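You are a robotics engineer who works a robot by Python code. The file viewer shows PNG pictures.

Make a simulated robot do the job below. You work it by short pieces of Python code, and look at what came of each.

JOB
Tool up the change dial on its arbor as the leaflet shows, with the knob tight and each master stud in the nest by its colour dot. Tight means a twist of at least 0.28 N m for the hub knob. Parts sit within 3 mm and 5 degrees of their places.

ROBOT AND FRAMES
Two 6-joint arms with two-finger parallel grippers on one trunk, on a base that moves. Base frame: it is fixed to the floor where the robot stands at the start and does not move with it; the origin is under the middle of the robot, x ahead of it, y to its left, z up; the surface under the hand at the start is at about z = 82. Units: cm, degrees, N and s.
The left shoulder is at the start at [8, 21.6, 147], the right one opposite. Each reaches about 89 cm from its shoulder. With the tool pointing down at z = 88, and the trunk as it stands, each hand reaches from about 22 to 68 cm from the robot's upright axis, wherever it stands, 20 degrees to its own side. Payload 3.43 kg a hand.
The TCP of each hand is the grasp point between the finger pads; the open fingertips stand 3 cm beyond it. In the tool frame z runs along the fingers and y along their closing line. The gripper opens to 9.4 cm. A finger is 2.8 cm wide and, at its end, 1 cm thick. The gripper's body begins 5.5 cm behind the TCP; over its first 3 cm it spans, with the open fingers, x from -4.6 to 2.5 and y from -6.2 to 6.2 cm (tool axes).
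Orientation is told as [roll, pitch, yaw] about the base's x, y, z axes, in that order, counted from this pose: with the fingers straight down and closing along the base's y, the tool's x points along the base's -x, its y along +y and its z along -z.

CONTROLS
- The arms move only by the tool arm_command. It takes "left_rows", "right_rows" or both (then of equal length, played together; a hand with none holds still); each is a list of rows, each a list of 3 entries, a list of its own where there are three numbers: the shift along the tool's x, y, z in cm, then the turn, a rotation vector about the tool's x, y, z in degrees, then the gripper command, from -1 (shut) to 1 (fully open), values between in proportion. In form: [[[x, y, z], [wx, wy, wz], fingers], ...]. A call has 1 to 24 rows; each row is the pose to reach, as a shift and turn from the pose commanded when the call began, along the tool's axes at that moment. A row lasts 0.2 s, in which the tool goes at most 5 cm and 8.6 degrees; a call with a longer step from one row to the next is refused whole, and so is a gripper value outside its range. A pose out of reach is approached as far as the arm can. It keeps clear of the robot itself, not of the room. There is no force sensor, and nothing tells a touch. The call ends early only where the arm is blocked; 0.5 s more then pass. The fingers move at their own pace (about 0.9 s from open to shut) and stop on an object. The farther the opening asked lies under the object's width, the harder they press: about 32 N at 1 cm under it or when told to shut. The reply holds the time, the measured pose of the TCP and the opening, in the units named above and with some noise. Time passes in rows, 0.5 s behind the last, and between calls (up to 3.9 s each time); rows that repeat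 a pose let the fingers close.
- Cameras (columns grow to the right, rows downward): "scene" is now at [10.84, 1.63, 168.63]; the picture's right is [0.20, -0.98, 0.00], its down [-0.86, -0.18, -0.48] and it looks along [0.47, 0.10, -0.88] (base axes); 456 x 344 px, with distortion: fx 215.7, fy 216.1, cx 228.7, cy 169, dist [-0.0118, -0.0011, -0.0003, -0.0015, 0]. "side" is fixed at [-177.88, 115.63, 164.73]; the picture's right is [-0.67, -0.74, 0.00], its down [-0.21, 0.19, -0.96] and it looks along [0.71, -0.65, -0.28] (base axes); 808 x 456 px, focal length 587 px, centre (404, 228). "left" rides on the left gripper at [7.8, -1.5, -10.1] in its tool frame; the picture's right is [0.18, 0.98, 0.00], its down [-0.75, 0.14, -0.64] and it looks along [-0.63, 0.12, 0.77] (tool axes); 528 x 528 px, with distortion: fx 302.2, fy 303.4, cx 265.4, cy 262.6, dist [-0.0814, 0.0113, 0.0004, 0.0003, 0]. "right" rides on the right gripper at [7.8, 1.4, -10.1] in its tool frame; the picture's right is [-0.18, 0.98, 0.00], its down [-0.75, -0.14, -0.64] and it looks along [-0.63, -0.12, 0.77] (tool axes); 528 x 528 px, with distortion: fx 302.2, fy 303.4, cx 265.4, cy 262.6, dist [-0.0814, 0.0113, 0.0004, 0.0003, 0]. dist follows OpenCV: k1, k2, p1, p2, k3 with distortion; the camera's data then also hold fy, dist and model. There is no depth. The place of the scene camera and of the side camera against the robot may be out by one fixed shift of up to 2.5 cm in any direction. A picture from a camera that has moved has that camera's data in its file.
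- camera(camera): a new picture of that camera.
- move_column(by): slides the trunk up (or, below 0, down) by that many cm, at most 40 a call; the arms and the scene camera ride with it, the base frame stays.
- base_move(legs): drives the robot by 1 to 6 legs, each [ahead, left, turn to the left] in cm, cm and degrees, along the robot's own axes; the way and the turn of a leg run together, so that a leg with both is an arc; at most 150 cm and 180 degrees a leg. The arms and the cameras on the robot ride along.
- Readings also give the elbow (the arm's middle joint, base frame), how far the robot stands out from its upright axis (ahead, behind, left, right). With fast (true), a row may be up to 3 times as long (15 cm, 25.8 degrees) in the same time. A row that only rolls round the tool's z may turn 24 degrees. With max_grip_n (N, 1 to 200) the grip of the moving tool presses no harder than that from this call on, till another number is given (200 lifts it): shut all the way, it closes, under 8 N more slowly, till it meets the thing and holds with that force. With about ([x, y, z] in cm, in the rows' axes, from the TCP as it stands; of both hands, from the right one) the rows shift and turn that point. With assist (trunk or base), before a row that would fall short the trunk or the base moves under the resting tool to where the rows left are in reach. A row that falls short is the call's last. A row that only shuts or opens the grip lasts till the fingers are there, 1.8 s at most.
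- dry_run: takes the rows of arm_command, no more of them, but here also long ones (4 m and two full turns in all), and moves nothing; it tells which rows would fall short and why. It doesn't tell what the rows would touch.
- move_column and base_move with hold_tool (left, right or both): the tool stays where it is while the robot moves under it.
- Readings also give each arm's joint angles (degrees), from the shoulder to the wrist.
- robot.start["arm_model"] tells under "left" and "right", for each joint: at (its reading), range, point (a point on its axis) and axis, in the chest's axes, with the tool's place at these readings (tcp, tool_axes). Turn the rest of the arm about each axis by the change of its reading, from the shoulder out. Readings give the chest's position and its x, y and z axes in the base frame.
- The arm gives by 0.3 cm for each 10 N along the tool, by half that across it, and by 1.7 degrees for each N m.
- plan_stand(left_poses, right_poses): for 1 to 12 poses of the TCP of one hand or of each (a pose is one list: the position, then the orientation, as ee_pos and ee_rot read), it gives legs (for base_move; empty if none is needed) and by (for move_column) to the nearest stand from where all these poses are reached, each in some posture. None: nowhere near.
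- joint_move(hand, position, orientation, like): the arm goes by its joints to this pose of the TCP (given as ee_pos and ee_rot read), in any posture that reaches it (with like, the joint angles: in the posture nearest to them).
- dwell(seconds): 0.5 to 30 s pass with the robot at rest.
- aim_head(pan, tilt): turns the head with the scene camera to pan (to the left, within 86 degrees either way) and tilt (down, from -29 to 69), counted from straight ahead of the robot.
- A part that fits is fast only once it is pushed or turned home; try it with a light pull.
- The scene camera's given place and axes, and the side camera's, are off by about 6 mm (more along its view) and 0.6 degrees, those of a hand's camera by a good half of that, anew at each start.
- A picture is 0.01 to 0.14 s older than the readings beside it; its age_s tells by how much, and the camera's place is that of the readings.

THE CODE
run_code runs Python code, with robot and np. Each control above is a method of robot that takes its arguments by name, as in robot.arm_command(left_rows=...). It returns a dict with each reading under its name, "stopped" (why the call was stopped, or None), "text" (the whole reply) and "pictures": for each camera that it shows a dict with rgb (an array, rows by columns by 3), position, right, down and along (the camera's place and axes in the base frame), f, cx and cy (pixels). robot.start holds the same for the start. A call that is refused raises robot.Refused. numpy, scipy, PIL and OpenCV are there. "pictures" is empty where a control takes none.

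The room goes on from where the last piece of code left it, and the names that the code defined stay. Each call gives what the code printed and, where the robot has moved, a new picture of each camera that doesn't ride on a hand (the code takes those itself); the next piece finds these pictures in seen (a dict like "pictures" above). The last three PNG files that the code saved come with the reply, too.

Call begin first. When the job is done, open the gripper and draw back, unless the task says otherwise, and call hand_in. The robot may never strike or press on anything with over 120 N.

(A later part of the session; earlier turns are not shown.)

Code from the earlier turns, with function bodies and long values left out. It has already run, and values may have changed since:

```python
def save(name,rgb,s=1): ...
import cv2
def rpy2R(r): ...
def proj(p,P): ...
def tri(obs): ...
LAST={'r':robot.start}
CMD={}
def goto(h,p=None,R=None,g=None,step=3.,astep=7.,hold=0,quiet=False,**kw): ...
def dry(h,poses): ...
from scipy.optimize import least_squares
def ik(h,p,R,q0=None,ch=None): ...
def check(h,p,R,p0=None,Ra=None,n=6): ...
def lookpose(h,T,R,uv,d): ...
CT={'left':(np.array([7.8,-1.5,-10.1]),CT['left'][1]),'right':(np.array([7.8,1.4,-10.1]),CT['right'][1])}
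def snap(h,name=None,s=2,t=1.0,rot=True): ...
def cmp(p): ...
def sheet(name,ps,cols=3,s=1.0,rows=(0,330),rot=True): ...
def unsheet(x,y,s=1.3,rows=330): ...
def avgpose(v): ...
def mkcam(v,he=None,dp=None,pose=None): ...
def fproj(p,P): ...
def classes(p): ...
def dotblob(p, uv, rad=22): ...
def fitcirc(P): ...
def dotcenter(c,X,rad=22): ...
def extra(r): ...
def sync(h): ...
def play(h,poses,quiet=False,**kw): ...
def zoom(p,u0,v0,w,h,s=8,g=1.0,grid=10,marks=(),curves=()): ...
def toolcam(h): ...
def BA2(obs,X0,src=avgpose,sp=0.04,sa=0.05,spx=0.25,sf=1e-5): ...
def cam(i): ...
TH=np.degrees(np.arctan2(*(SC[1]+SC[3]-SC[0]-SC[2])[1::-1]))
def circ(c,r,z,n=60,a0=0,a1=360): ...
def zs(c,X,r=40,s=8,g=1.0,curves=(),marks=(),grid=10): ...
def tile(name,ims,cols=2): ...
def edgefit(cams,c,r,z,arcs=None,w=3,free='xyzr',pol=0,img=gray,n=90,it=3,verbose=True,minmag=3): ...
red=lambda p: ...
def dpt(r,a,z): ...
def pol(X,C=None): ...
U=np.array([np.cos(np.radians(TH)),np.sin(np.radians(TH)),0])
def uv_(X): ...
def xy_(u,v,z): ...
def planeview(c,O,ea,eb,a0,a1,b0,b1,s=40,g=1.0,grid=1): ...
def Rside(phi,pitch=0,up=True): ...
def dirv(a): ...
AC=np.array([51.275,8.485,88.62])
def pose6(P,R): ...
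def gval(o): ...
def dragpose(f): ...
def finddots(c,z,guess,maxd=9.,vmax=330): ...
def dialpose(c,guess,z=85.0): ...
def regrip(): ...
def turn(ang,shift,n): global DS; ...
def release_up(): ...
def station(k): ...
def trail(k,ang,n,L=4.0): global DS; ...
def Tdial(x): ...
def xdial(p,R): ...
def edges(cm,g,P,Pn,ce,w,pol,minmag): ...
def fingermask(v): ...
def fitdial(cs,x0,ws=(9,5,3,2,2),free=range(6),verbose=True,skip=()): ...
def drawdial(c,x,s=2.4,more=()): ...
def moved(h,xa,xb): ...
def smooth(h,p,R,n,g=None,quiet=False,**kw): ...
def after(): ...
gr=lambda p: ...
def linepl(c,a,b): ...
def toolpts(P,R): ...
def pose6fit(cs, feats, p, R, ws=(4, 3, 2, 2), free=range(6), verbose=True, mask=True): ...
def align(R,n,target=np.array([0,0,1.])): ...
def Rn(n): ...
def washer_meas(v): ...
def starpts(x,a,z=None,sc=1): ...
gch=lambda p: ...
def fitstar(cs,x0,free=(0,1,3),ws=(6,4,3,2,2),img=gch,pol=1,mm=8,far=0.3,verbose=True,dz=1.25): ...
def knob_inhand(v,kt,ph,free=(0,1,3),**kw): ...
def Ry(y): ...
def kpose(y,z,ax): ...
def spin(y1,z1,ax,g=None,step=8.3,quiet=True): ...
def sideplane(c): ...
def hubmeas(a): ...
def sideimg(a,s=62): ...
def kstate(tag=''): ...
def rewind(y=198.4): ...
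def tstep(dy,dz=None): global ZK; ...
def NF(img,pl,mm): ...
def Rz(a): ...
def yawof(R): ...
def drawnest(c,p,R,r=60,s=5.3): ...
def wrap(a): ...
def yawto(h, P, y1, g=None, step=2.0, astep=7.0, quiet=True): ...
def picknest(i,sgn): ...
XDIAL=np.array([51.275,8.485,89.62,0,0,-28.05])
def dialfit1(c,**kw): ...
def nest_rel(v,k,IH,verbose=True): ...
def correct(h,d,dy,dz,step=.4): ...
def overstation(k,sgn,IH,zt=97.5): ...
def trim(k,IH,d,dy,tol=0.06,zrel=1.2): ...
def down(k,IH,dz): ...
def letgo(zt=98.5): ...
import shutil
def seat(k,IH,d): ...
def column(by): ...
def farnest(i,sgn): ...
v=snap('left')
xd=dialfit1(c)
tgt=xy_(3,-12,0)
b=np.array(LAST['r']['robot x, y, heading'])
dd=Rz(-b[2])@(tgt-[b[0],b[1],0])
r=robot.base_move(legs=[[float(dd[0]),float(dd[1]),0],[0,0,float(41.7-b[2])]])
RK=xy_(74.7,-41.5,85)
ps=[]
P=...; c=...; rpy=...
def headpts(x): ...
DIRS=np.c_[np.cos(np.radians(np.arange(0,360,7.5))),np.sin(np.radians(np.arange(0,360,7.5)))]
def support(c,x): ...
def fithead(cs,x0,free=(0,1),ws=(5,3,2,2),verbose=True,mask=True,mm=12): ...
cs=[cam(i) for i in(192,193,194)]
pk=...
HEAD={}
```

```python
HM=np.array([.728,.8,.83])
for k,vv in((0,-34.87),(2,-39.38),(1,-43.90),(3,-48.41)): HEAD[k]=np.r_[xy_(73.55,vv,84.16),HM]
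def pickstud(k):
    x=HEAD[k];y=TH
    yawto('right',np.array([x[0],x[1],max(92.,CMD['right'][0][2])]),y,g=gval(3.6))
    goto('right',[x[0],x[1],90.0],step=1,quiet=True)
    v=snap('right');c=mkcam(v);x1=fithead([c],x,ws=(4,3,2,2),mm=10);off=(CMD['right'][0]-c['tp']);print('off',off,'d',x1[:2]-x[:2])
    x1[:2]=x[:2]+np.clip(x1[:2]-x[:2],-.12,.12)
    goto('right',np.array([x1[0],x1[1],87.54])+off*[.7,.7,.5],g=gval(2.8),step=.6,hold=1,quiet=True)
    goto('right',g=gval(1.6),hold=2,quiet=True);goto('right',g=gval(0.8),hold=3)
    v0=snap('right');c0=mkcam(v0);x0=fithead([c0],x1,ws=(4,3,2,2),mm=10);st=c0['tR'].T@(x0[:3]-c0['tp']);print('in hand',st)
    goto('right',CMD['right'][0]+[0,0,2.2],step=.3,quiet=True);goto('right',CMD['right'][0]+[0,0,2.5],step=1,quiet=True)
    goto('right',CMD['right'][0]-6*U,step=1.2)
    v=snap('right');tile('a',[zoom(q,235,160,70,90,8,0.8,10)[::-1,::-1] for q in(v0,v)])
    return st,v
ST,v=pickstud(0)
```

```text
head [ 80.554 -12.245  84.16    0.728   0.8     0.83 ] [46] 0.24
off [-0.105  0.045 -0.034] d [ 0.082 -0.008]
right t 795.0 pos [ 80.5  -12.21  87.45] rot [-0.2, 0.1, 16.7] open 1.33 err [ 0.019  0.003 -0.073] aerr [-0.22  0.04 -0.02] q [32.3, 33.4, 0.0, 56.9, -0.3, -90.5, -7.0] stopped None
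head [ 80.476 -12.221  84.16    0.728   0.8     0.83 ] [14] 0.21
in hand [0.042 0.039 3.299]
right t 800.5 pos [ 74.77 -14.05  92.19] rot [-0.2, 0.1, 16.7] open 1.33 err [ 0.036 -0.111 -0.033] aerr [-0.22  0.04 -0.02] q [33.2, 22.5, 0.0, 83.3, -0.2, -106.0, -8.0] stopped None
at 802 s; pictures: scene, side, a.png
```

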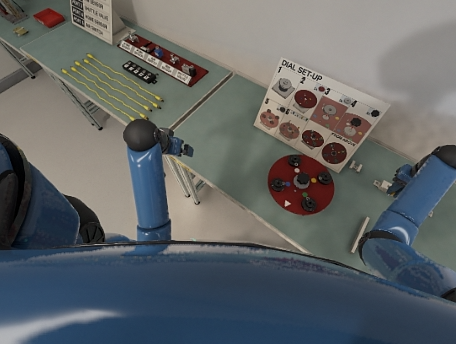

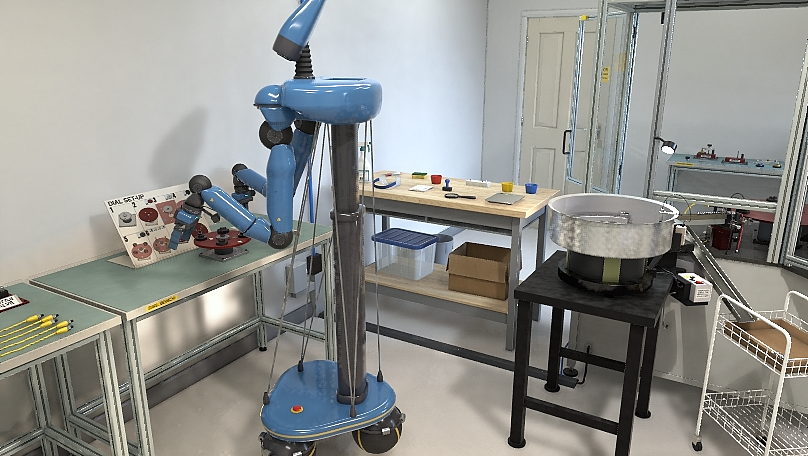

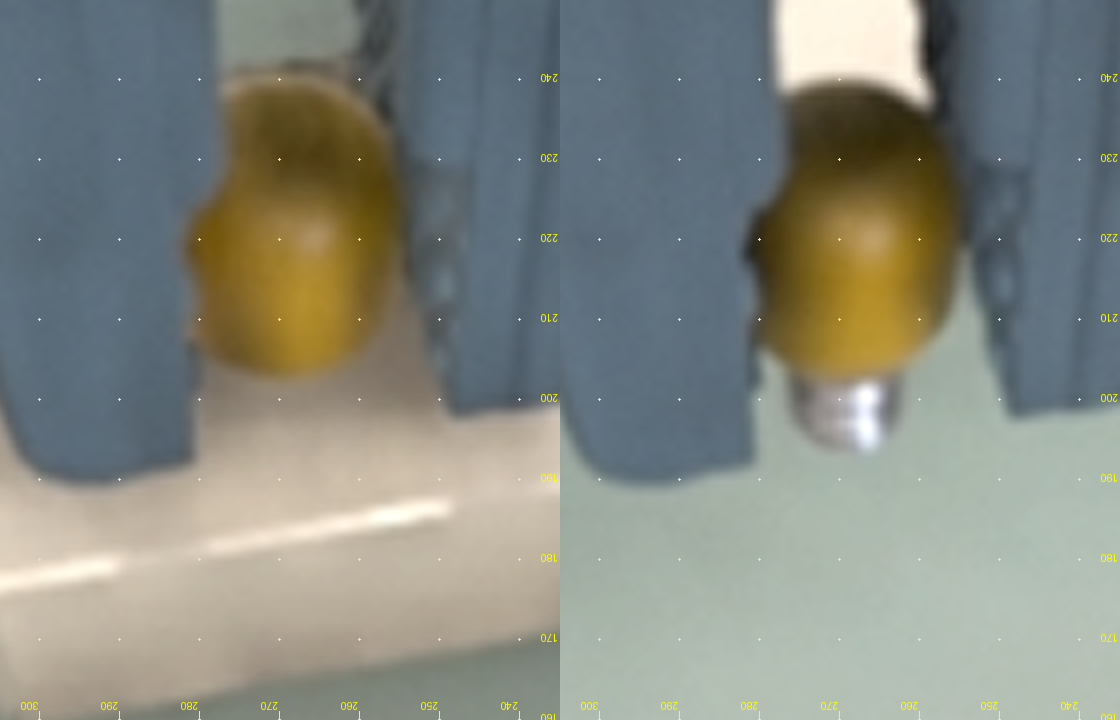

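```python
goto('right',xy_(63,-30,93),step=1.5,quiet=True)
column(8)
def nestpos(k,xd=XDIAL): return xd[:3]+8.8*dirv(xd[5]-90*k)
T=nestpos(0);yS=-28.05+90
print(ik('right',T+[0,0,8.5],Ry(yS)))
goto('right',xy_(61,-24,98.5),step=1.2,quiet=True)
yawto('right',T+[0,0,8.5],yS,step=1.2)
rpyL=[0,-58,-68];PLs=lookpose('left',[AC[0],AC[1],92.5],rpyL,(265,150),31);RL=rpy2R(rpyL)
print(PLs,'cam',PLs+RL@CT['left'][0],'tips',[np.linalg.norm((PLs+RL@[0,s*5.2,3]-AC)[:2]).round(1) for s in(-1,1)],(PLs+RL@[0,0,3])[2])
mid=np.array([36,32,105.]);print(check('left',mid,[0,-40,-15]),check('left',PLs,rpyL,mid,[0,-40,-15]))
dry('left',[(mid,[0,-40,-15]),(PLs,rpyL)])
```

```text
left err after column [ 0.007 -0.115 -0.112]
right err after column [-0.007  0.008 -0.22 ]
(array([   3.7,   10.2,    0. ,   97.1,   -0. , -107.3,  -23.7]), 0.0, 7.7)
[ 44.328  24.534 100.572] cam [38.18  35.746 99.31 ] tips [np.float64(16.0), np.float64(15.7)] 98.98266572843136
(array([  2. ,   1.9,   0. , 111.3,  33.4, -89.8, -51.9]), 0, 20.1) (array([  -5.3,   24.6,    0. ,   63.3,   56.8, -101.3,  -99.7]), 0, 13.7)
every row is in reach
at 810 s; pictures: scene, side
```

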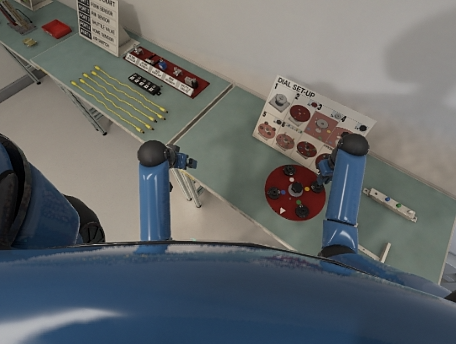

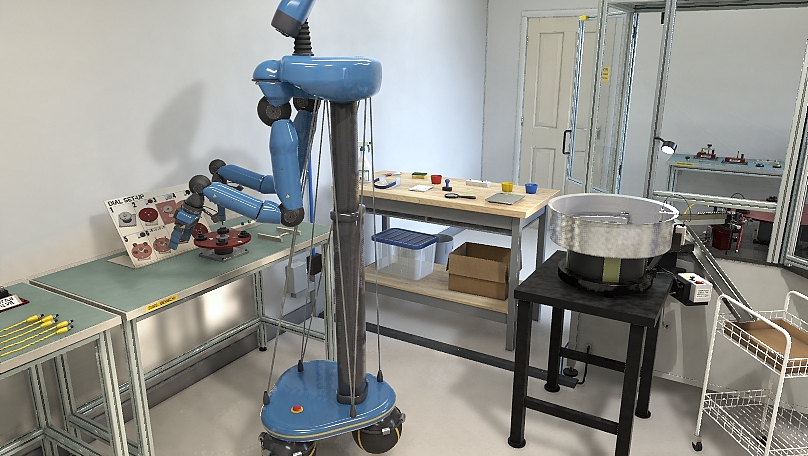

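```python
goto('left',mid,[0,-40,-15],step=2,astep=4,quiet=True);goto('left',PLs,rpyL,step=1.2,astep=2.5,quiet=True)
goto('right',T+[0,0,7.4],step=.5,quiet=True)
a=snap('left');b=snap('right',t=0);cb=mkcam(b);xd=dialfit1(cb)
def sideat(a,O,s=110,rng=(-3,3,-6.5,.5)):
    c=mkcam(a);d=O-c['position'];d[2]=0;d/=np.linalg.norm(d);e=np.array([d[1],-d[0],0]);print('e',e)
    return planeview(c,O,e,np.array([0,0,-1.]),*rng,s,0.7)
print('head bottom rel nest',cb['tp']+cb['tR']@ST-nestpos(0,xd))
tc=toolcam('right')
for L in(1.0,1.2,1.4,1.6): print(L,proj(tc,ST+[.3,-.04,L]),proj(tc,ST+[.38,-.04,L-.1]))
tile('a',[sideat(a,T),cv2.resize(zoom(b,225,150,90,105,7.33,0.7,10)[::-1,::-1],(660,770))])
```

```text
dial [ 51.258   8.489  89.612   0.061   0.066 -28.026] n [24, 24, 24, 24, 44] med 0.13
head bottom rel nest [ 0.108 -0.038  4.116]
1.0 [268.172 200.526] [267.915 200.094]
1.2 [268.129 198.69 ] [267.874 198.247]
1.4 [268.087 196.891] [267.834 196.438]
1.6 [268.046 195.127] [267.794 194.665]
e [-0.835 -0.55   0.   ]
at 822 s; pictures: scene, side, a.png
```

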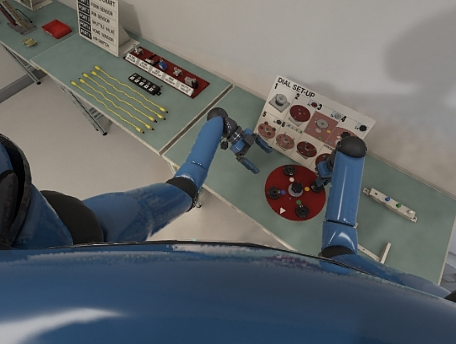

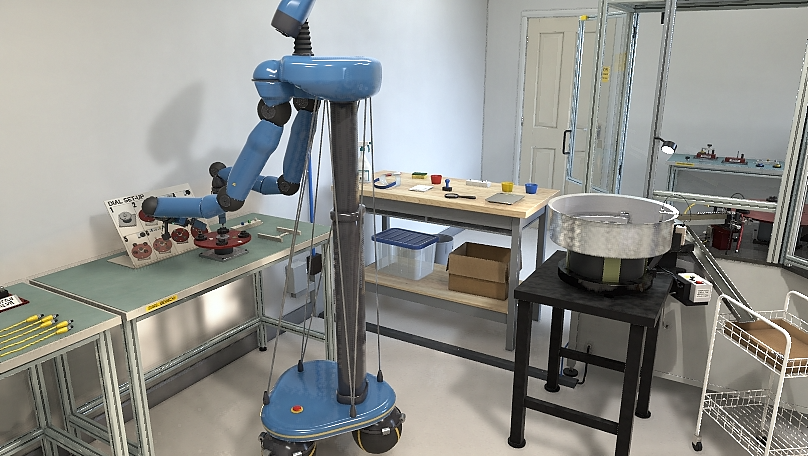

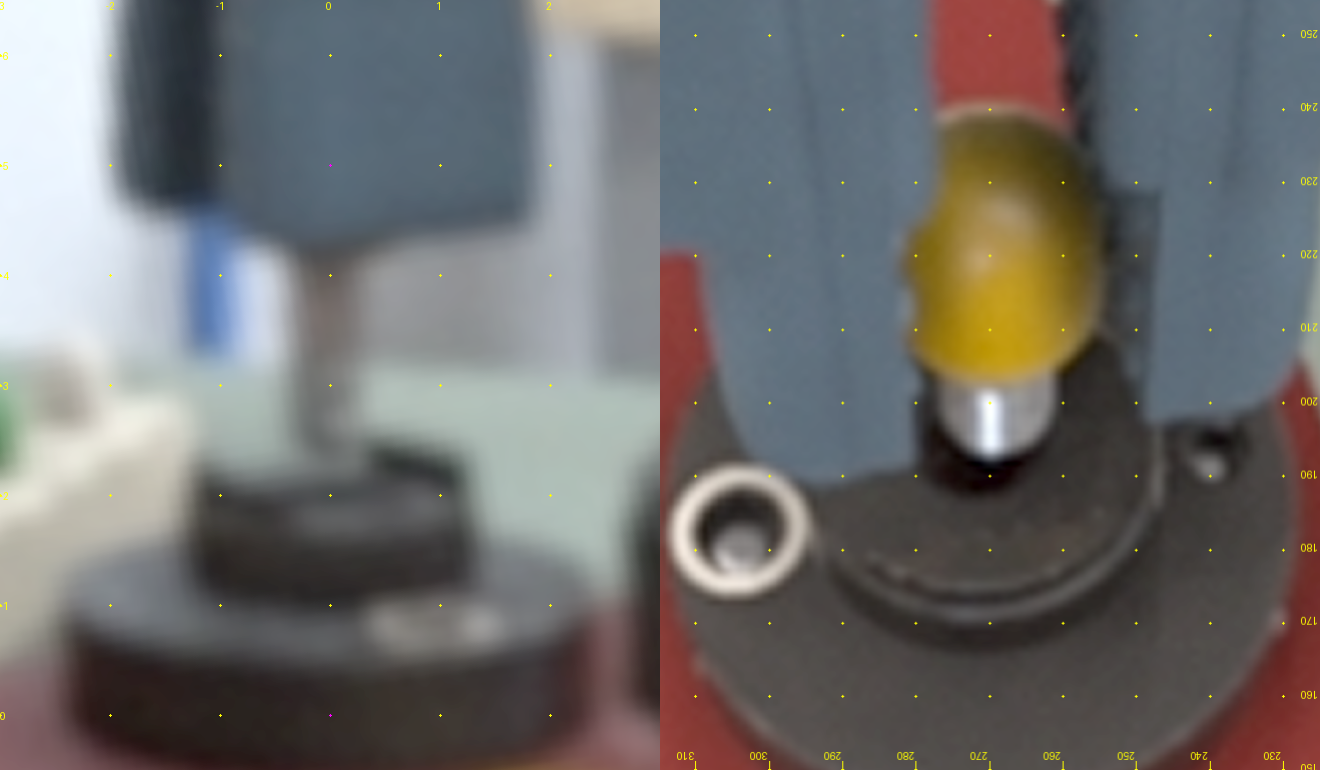

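```python
def stud_rel(k,ST,t=1.0):
    b=snap('right',t=t);c=mkcam(b);xd=dialfit1(c,verbose=False,free=[0,1,2,5]);T=nestpos(k,xd)
    p,R=pose6fit([c],NF(red,1,8),T,Rz(xd[5]-90*k+180),free=[0,1],ws=(2,2),verbose=False)
    if np.linalg.norm(p-T)<.1: T=(T+p)/2
    d=c['tp']+c['tR']@ST-T;push=c['tp'][2]-CMD['right'][0][2]
    print('dial',xd[[0,1,2,5]],'rel',d,'nest fit',(p-nestpos(k,xd))[:2],'push %.2f'%push,'open',b['open'])
    return d,push,b
def stud_trim(k,ST,z=4.05):
    d,push,b=stud_rel(k,ST)
    for i in range(5):
        if np.linalg.norm(d[:2])<.05 and abs(d[2]-z)<.25: break
        g_=.9 if np.linalg.norm(d[:2])>.2 else .6
        correct('right',d*g_,0,z-d[2]);d,push,b=stud_rel(k,ST)
    return d,push,b
def stud_in(k,ST,d,push0):
    ims=[]
    for tgt in(3.35,2.75,2.2,1.95,1.8):
        dz=min(d[2]-tgt,.75) if tgt>1.9 else .15
        goto('right',CMD['right'][0]-[0,0,max(dz,.1)],step=.12,quiet=True);d,push,b=stud_rel(k,ST,.5)
        ims.append(zoom(b,225,150,90,105,4.5,0.7,10)[::-1,::-1])
        if push-push0>.22: break
    tile('a',ims,3);return d,push
ST[1]=0.01
d,push0,b=stud_trim(0,ST)
d,push=stud_in(0,ST,d,push0)
```

```text
dial [ 51.258   8.489  89.612 -28.029] rel [ 0.13  -0.055  4.112] nest fit [0.005 0.007] push 0.00 open 1.33
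dial [ 51.218   8.497  89.669 -28.047] rel [0.066 0.015 4.064] nest fit [0.01  0.008] push 0.07 open 1.33
dial [ 51.215   8.497  89.667 -28.046] rel [0.068 0.016 4.066] nest fit [0.011 0.005] push 0.09 open 1.33
dial [ 51.262   8.432  89.648 -28.115] rel [-0.044  0.008  4.026] nest fit [0.001 0.009] push 0.05 open 1.33
dial [ 51.303   8.471  89.623 -28.058] rel [-0.045  0.014  3.374] nest fit [-0.053 -0.007] push 0.05 open 1.33
dial [ 51.279   8.493  89.657 -28.101] rel [-0.06   0.025  2.777] nest fit [-0.055 -0.001] push 0.11 open 1.33
dial [ 51.291   8.514  89.636 -28.109] rel [-0.045  0.014  2.208] nest fit [-0.052  0.003] push 0.09 open 1.33
dial [ 51.204   8.488  89.616 -28.118] rel [-0.057  0.029  1.996] nest fit [-0.046 -0.016] push 0.12 open 1.33
dial [ 51.189   8.509  89.621 -28.128] rel [-0.055  0.028  1.993] nest fit [-0.042 -0.012] push 0.27 open 1.33
at 836 s; pictures: scene, side, a.png
```

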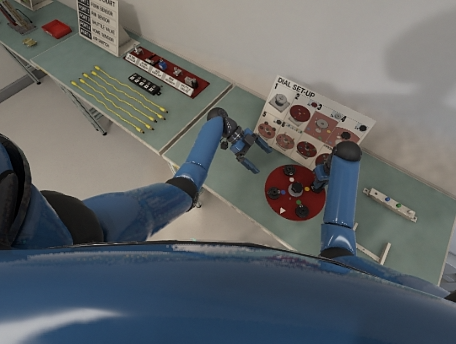

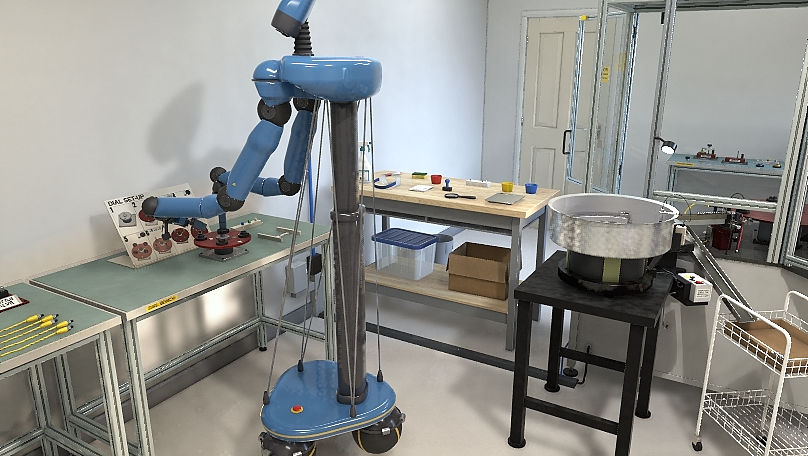

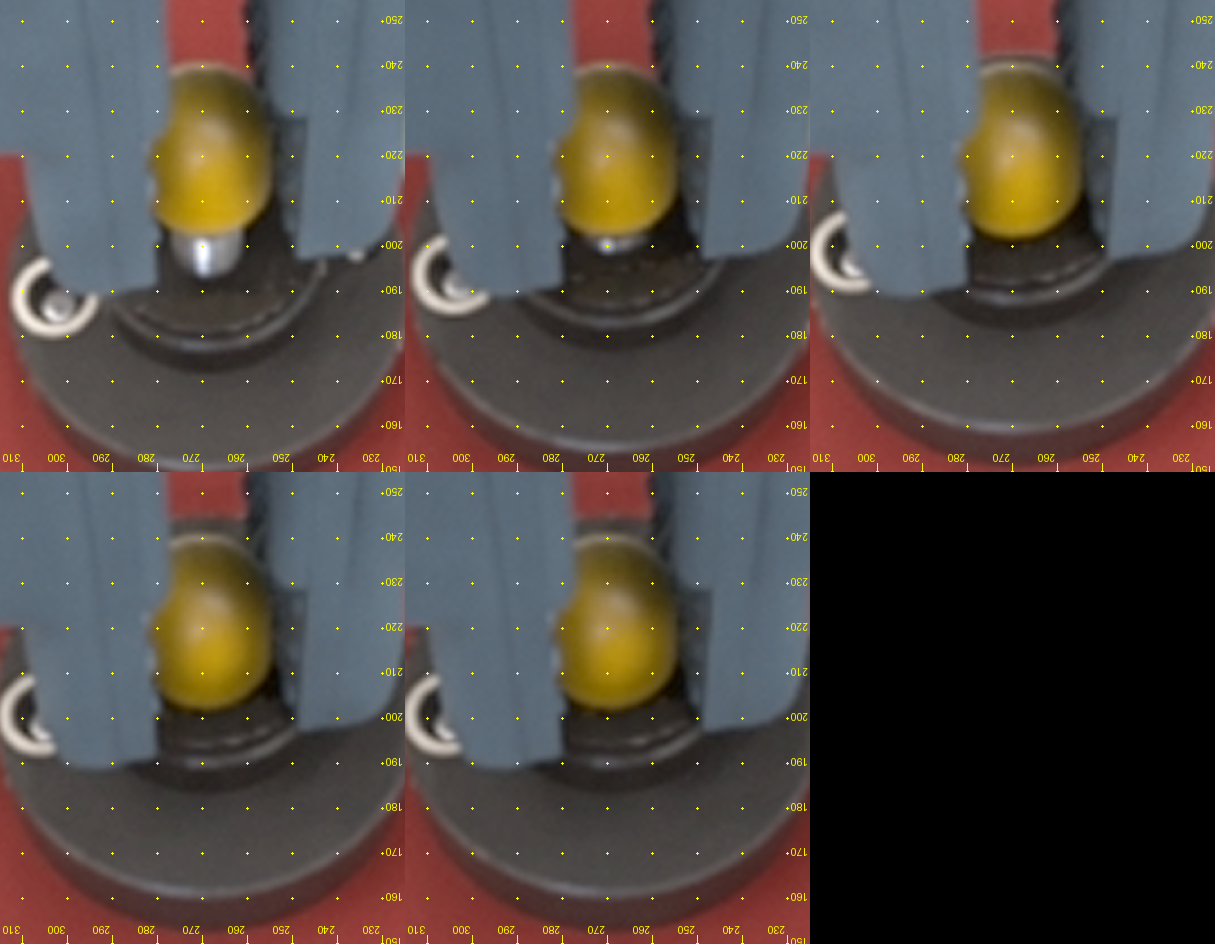

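```python
def stud_letgo():
    goto('right',CMD['right'][0]+[0,0,.15],quiet=True);goto('right',g=gval(3.4),hold=3,quiet=True)
    P=CMD['right'][0].copy();goto('right',P+[0,0,2],step=.7,quiet=True);P[2]=99.;goto('right',P,step=1,quiet=True)
def fetch(k):
    yawto('right',xy_(60,-25,99),TH+15,step=1.5)
    yawto('right',xy_(66,-34,93.5),TH,step=1.5);column(-8)
    ST,v=pickstud(k);shutil.copy('a.png','b.png');ST[1]=np.clip(ST[1],-.01,.01)
    goto('right',xy_(63,-30,93),step=1.5,quiet=True);column(8)
    goto('right',xy_(59,-25,99.5),step=1.2,quiet=True)
    return ST
stud_letgo()
a=snap('left');save('c',sideat(a,nestpos(0),110,(-3,3,-5,.5)))
ST=fetch(1)
T=nestpos(1);yS=XDIAL[5]-90+90;print(ik('right',T+[0,0,9.5],Ry(yS)))
yawto('right',T+[0,0,9.0],yS,step=1.2);goto('right',T+[0,0,4.15+ST[2]],step=.6,quiet=True)
d,push0,b=stud_trim(1,ST)
a=snap('left',t=0);tile('a',[sideat(a,T),cv2.resize(zoom(b,225,150,90,105,7.33,0.7,10)[::-1,::-1],(660,770))])
```

```text
e [-0.835 -0.55   0.   ]
left err after column [0.022 0.296 0.098]
right err after column [-0.101 -0.185 -0.21 ]
head [ 83.05  -20.87   84.16    0.728   0.8     0.83 ] [48] 0.13
off [-0.058 -0.119 -0.147] d [-0.02   0.015]
right t 856.2 pos [ 83.05 -20.68  87.57] rot [-0.3, 0.0, 17.0] open 1.33 err [0.041 0.273 0.103] aerr [-0.29 -0.09  0.28] q [41.3, 37.5, 0.0, 50.2, -0.2, -87.6, -16.3] stopped None
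head [ 83.12  -20.731  84.16    0.728   0.8     0.83 ] [13] 0.06
in hand [ 0.035 -0.004  3.464]
right t 861.6 pos [ 77.26 -22.71  92.19] rot [-0.2, 0.0, 17.0] open 1.33 err [-0.003 -0.031  0.023] aerr [-0.19 -0.06  0.28] q [43.3, 25.9, 0.0, 78.1, -0.1, -104.0, -18.4] stopped None
left err after column [ 0.039 -0.151 -0.011]
right err after column [0.023 0.038 0.14 ]
(array([  -5.2,   -7. ,    0. ,  118.9,   -0. , -111.9,   75.2]), 0.0, 3.1)
dial [ 51.333   8.508  89.612 -28.099] rel [-0.096  0.139  4.261] nest fit [0.001 0.043] push 0.10 open 1.33
dial [ 51.292   8.476  89.659 -28.123] rel [-0.043  0.025  4.088] nest fit [0.008 0.045] push 0.19 open 1.33
e [-0.972 -0.235  0.   ]
at 878 s; pictures: scene, side, c.png, b.png, a.png
```

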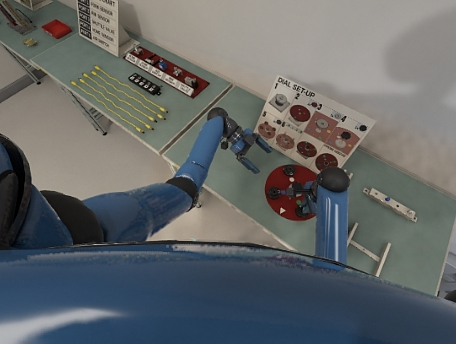

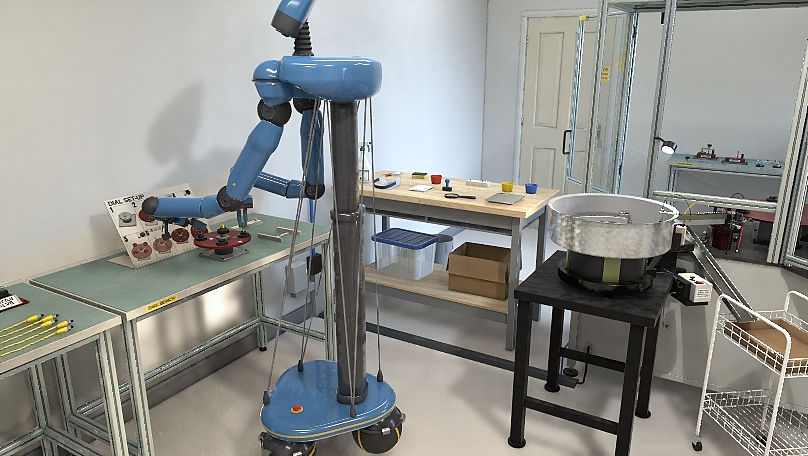

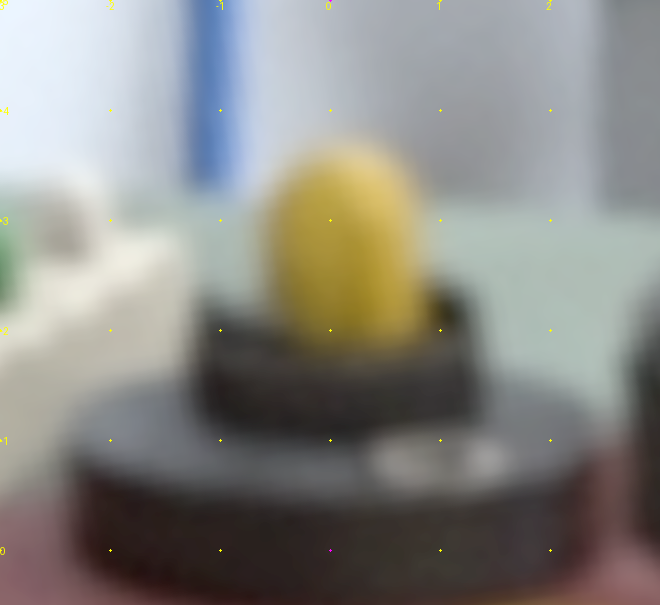

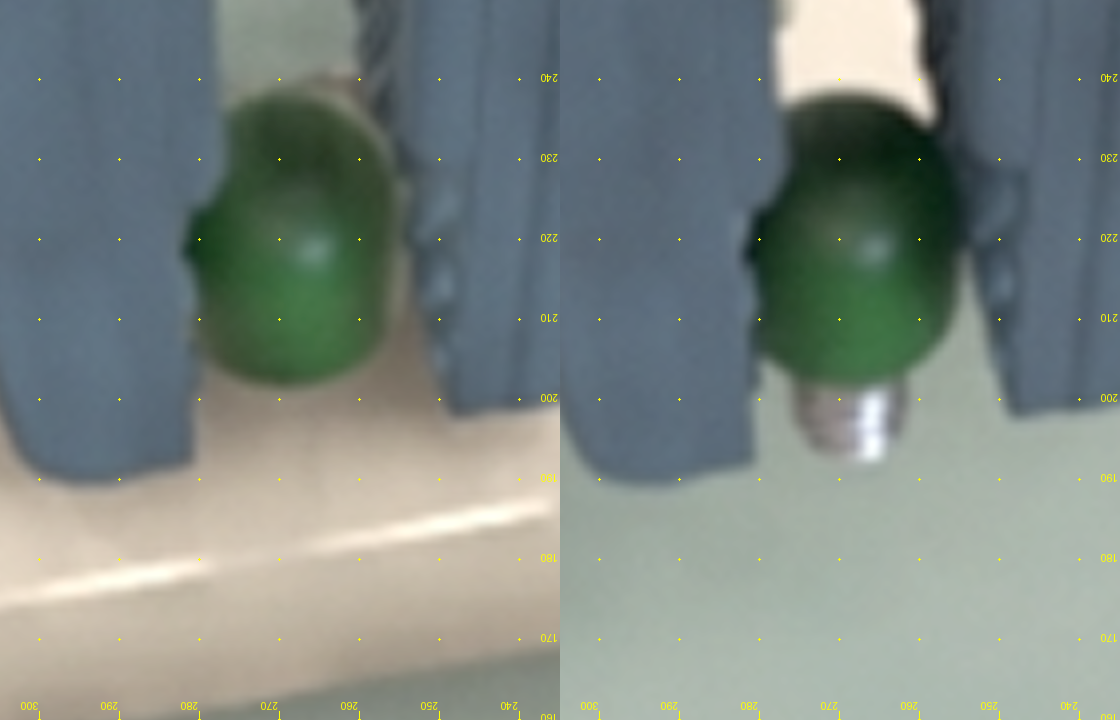

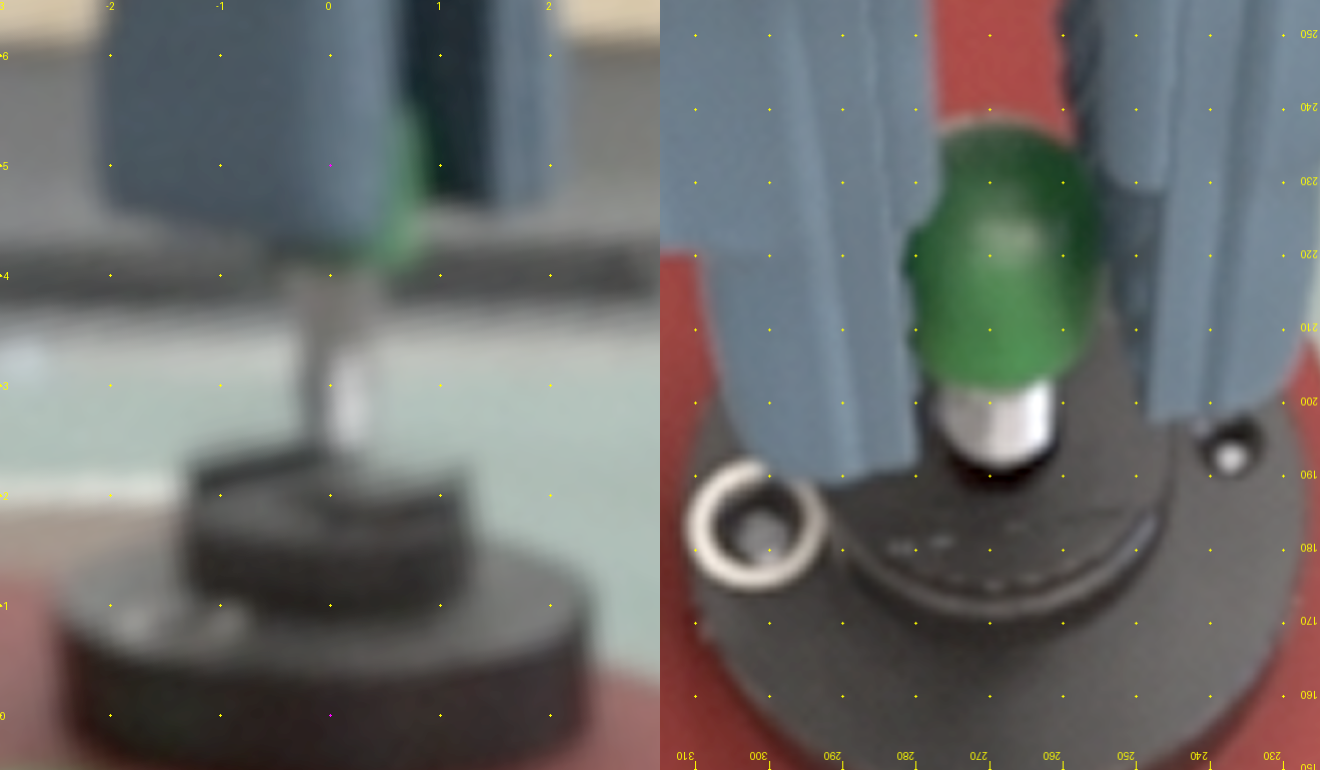

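```python
correct('right',np.array([-.06,.01,0]),0,0)
d,push0,b=stud_rel(1,ST)
d,push=stud_in(1,ST,d,push0)
```

```text
dial [ 51.241   8.501  89.701 -28.042] rel [ 0.055 -0.017  4.055] nest fit [0.002 0.049] push 0.20 open 1.33
dial [ 51.308   8.462  89.597 -28.059] rel [0.04  0.015 3.315] nest fit [0.001 0.048] push 0.06 open 1.33
dial [ 51.269   8.449  89.629 -28.116] rel [ 0.096 -0.004  2.767] nest fit [0.027 0.035] push 0.11 open 1.33
dial [ 51.369   8.486  89.68  -28.149] rel [ 0.098 -0.002  2.121] nest fit [0.025 0.023] push 0.08 open 1.33
dial [ 51.326   8.444  89.667 -28.154] rel [ 0.072 -0.039  2.097] nest fit [0.02  0.017] push 0.21 open 1.33
dial [ 51.313   8.456  89.633 -28.188] rel [ 0.061 -0.056  1.918] nest fit [0.015 0.003] push 0.15 open 1.33
at 887 s; pictures: scene, side, a.png
```

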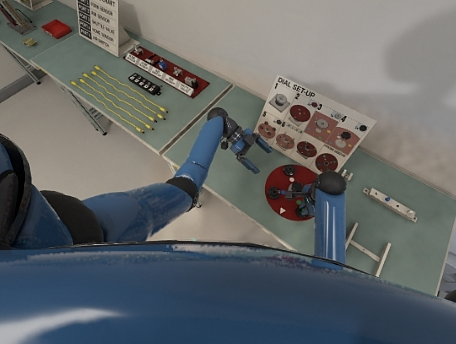

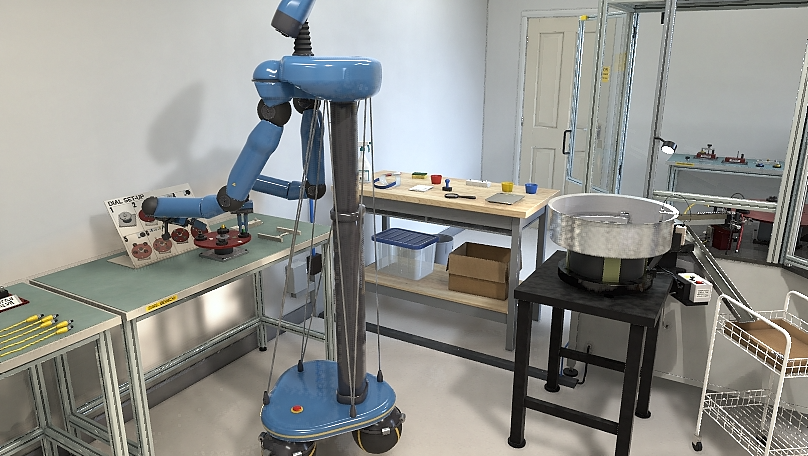

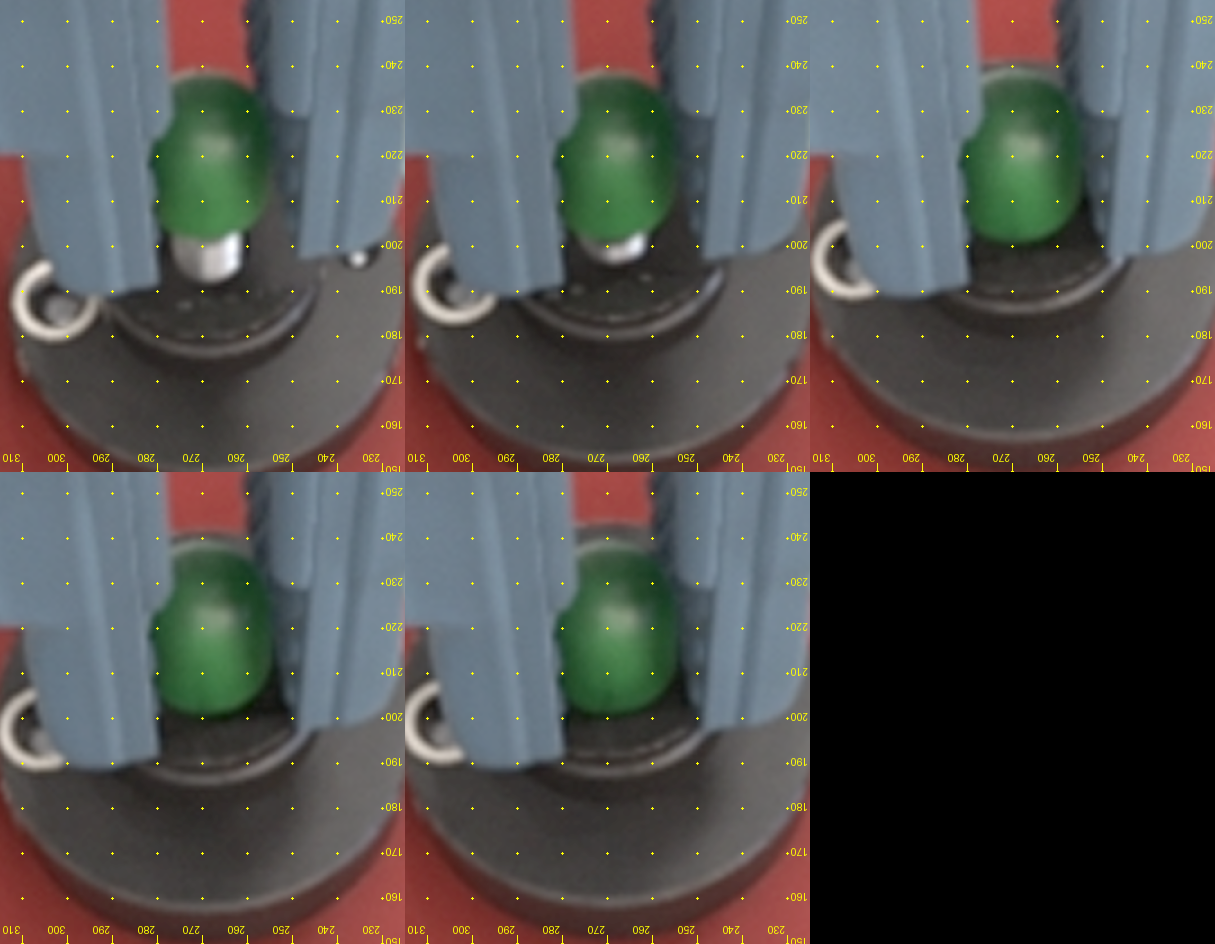

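```python
goto('right',CMD['right'][0]-[0,0,.17],step=.1,quiet=True);stud_rel(1,ST,.5)
stud_letgo()
a=snap('left');save('c',sideat(a,nestpos(1),110,(-3,3,-5,.5)))
goto('left',PLs+9*dirv(120)+[0,0,1],step=1.5,quiet=True)
ST=fetch(3)
T=nestpos(3);yS=XDIAL[5]-270+270;print(check('right',T+[0,0,9.9],Ry(yS)))
yawto('right',T+[0,0,9.9],yS,step=1.0);goto('right',T+[0,0,4.15+ST[2]],step=.6,quiet=True)
d,push0,b=stud_trim(3,ST)
a=snap('left',t=0);tile('a',[sideat(a,T),cv2.resize(zoom(b,225,150,90,105,7.33,0.7,10)[::-1,::-1],(660,770))])
```

```text
dial [ 51.241   8.435  89.58  -28.085] rel [ 0.062 -0.052  1.906] nest fit [0.012 0.006] push 0.25 open 1.33
e [-0.971 -0.237  0.   ]
['left hand out of reach, approached as far as the arm can: row 1'] None
left err after column [-0.028  0.042  0.258]
right err after column [-0.101 -0.195  0.08 ]
head [ 84.34  -25.232  84.16    0.728   0.8     0.83 ] [37] 0.02
off [ 0.144 -0.013 -0.027] d [-0.028 -0.028]
right t 910.7 pos [ 84.45 -25.17  87.56] rot [0.4, -0.3, 16.6] open 1.33 err [0.01  0.072 0.033] aerr [ 0.47 -0.17 -0.12] q [45.9, 45.1, 0.0, 30.2, 0.4, -75.1, -20.6] stopped None
head [ 84.217 -25.137  84.16    0.728   0.8     0.83 ] [9] 0.47
in hand [0.264 0.198 3.438]
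right t 916.2 pos [ 78.72 -26.88  92.03] rot [0.4, -0.3, 16.6] open 1.33 err [ 0.026  0.088 -0.197] aerr [ 0.47 -0.17 -0.12] q [48.2, 28.3, 0.0, 68.6, 0.4, -96.8, -22.8] stopped None
left err after column [-0.209  0.032 -0.089]
right err after column [-0.057  0.078 -0.18 ]
(array([ -10.4,   19.5,    0. ,   81.4,   -0. , -100.9,   80.4]), 0, 10.0)
dial [ 51.243   8.559  89.679 -28.18 ] rel [-0.283 -0.015  3.926] nest fit [0.003 0.003] push -0.16 open 1.32
dial [ 51.274   8.543  89.614 -28.148] rel [-0.044 -0.031  4.078] nest fit [0.004 0.004] push -0.20 open 1.32
dial [ 51.275   8.543  89.616 -28.155] rel [-0.042 -0.029  4.083] nest fit [0.002 0.007] push -0.17 open 1.32
dial [ 51.252   8.509  89.594 -28.148] rel [0.039 0.068 4.031] nest fit [-0.003  0.005] push -0.21 open 1.32
dial [ 51.257   8.543  89.69  -28.115] rel [0.004 0.007 4.086] nest fit [-0.003 -0.005] push -0.08 open 1.32
e [-0.778 -0.628  0.   ]
at 940 s; pictures: scene, side, c.png, b.png, a.png
```

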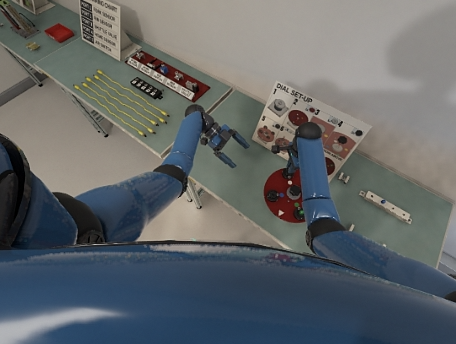

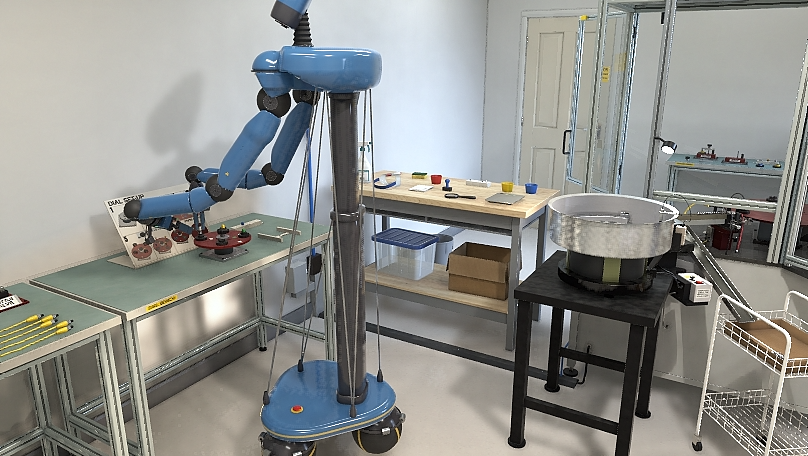

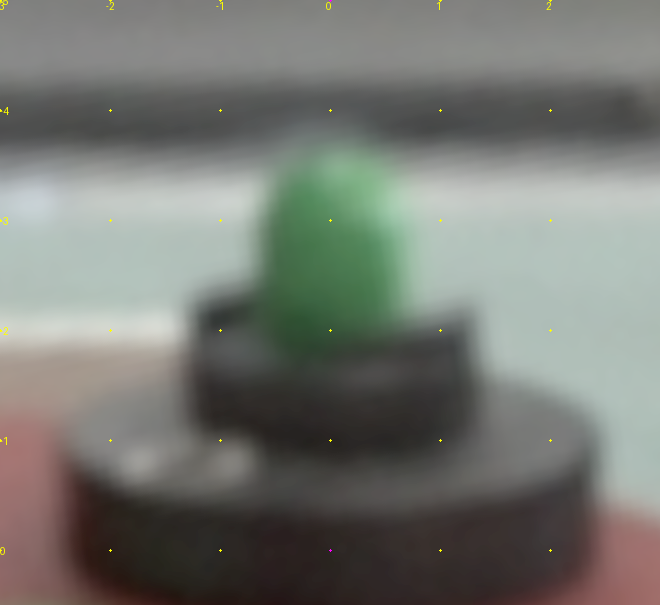

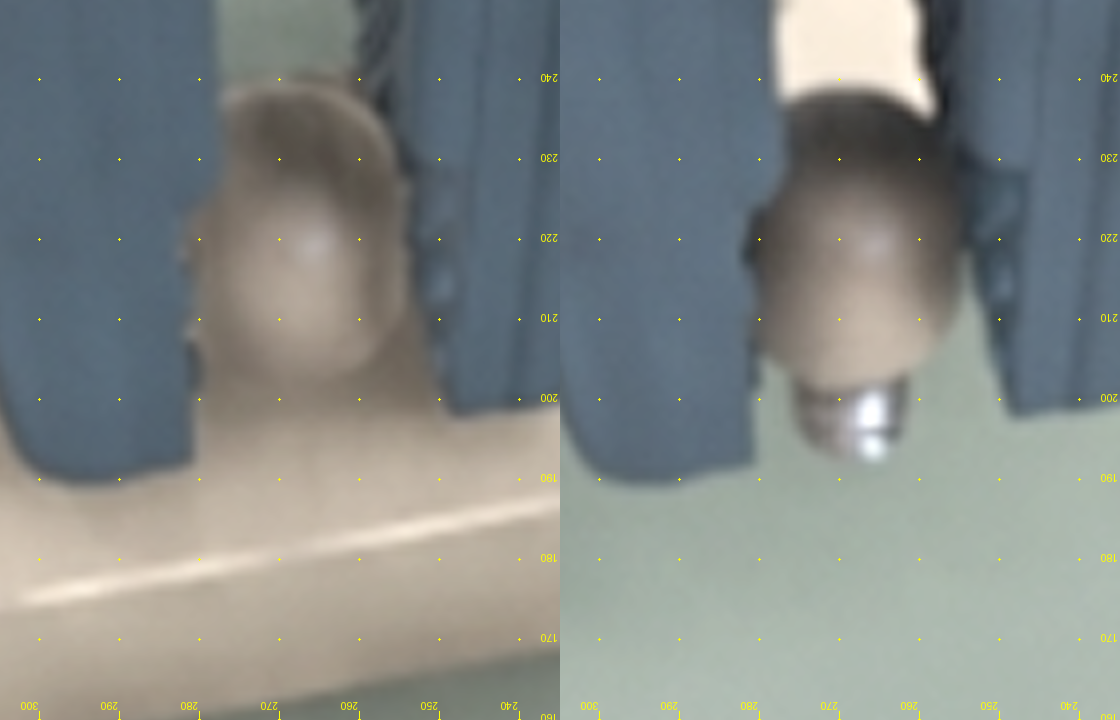

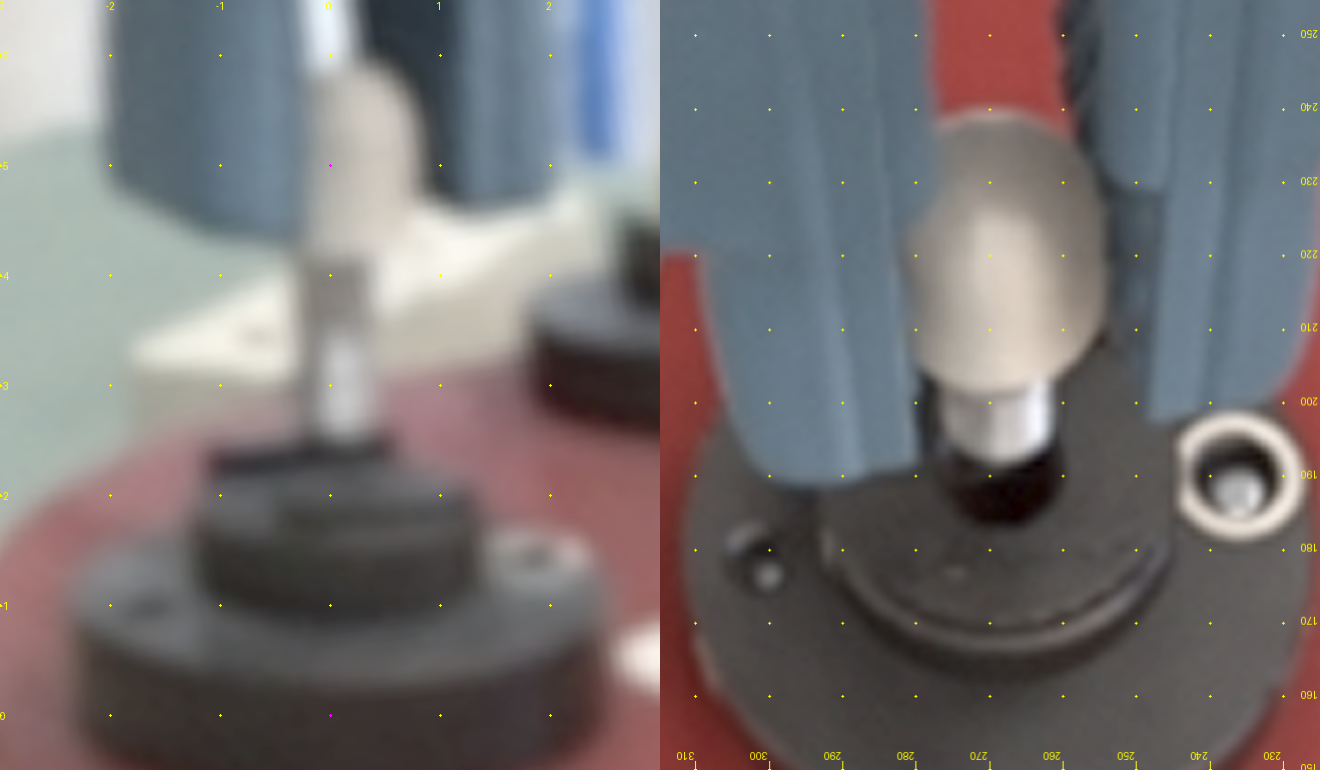

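```python
import inspect
ST=np.array([0.04,0.0,3.44])
d,push0,b=stud_trim(3,ST)
print(d,push0)
lv=snap('left')
T=nestpos(3)
tile('a',[zoom(b,225,150,90,105,7,0.7,10)[::-1,::-1]])
```

```text
dial [ 51.257   8.54   89.689 -28.139] rel [ 0.191 -0.109  4.085] nest fit [-0.005  0.007] push -0.08 open 1.32
dial [ 51.216   8.541  89.631 -28.181] rel [0.047 0.032 4.049] nest fit [-0.01   0.005] push -0.14 open 1.32
dial [ 51.214   8.544  89.632 -28.204] rel [0.044 0.029 4.048] nest fit [-0.008  0.008] push -0.14 open 1.32
dial [ 51.315   8.549  89.617 -28.149] rel [ 0.013 -0.03   4.114] nest fit [0.002 0.004] push -0.09 open 1.32
[ 0.013 -0.03   4.114] -0.08839640267409266
at 946 s; pictures: scene, side, a.png
```

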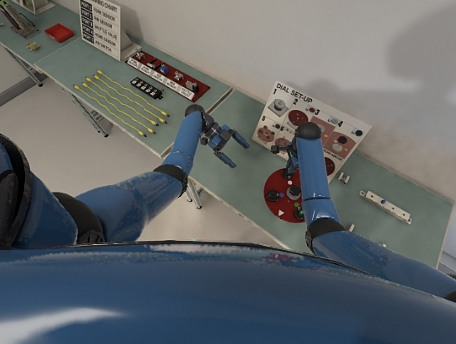

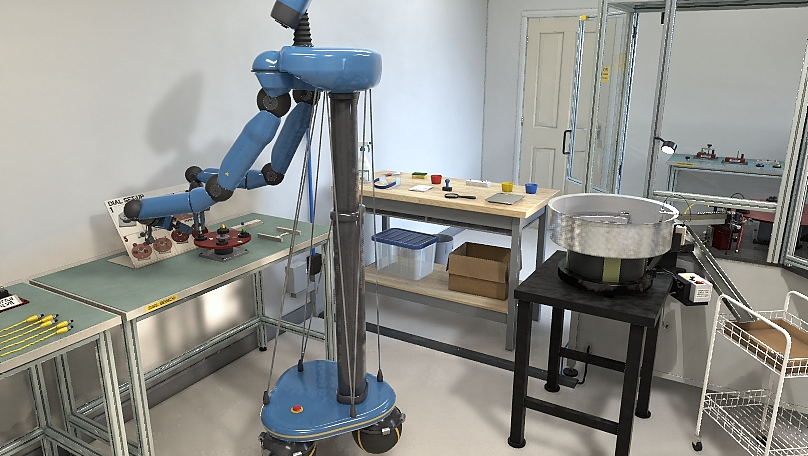

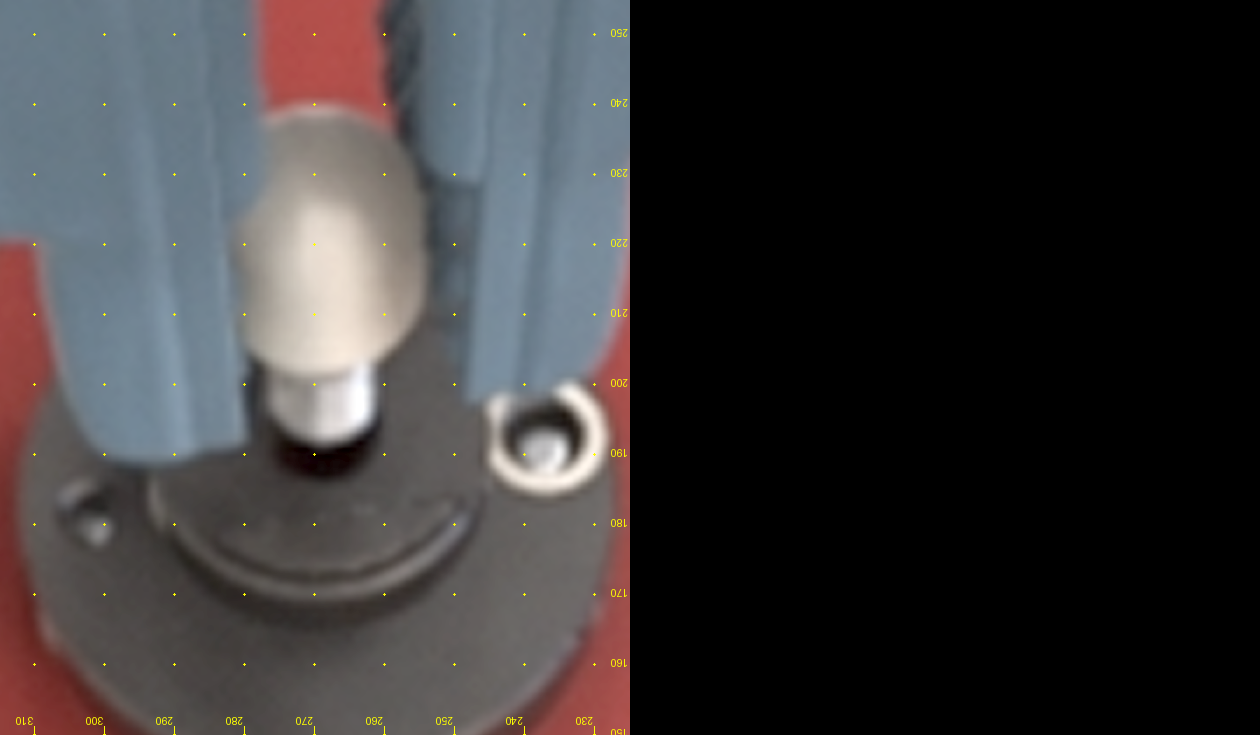

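```python
im=sideat(lv,T,110,(-3,3,-6,.5))
print(type(im))
tile('a',[im,zoom(lv,150,100,260,260,2.7,0.7,20)])
```

```text
e [-0.778 -0.628  0.   ]
<class 'numpy.ndarray'>
Traceback (most recent call last):
  File "code106", line 3, in <module>
    tile('a',[im,zoom(lv,150,100,260,260,2.7,0.7,20)])
    ~~~~^^^^^^^^^^^^^^^^^^^^^^^^^^^^^^^^^^^^^^^^^^^^^^
  File "code26", line 16, in tile
    save(name,np.vstack([np.hstack(ims[i:i+cols]) for i in range(0,len(ims),cols)]))
                         ~~~~~~~~~^^^^^^^^^^^^^^^
ValueError: all the input array dimensions except for the concatenation axis must match exactly, but along dimension 0, the array at index 0 has size 715 and the array at index 1 has size 702
at 946 s; pictures: none, as the robot has not moved
```

```python
save('a',im);save('b',lv['rgb'] if 'rgb' in lv else lv['pictures']['left']['rgb'])
```

```text
at 946 s; pictures: a.png, b.png
```

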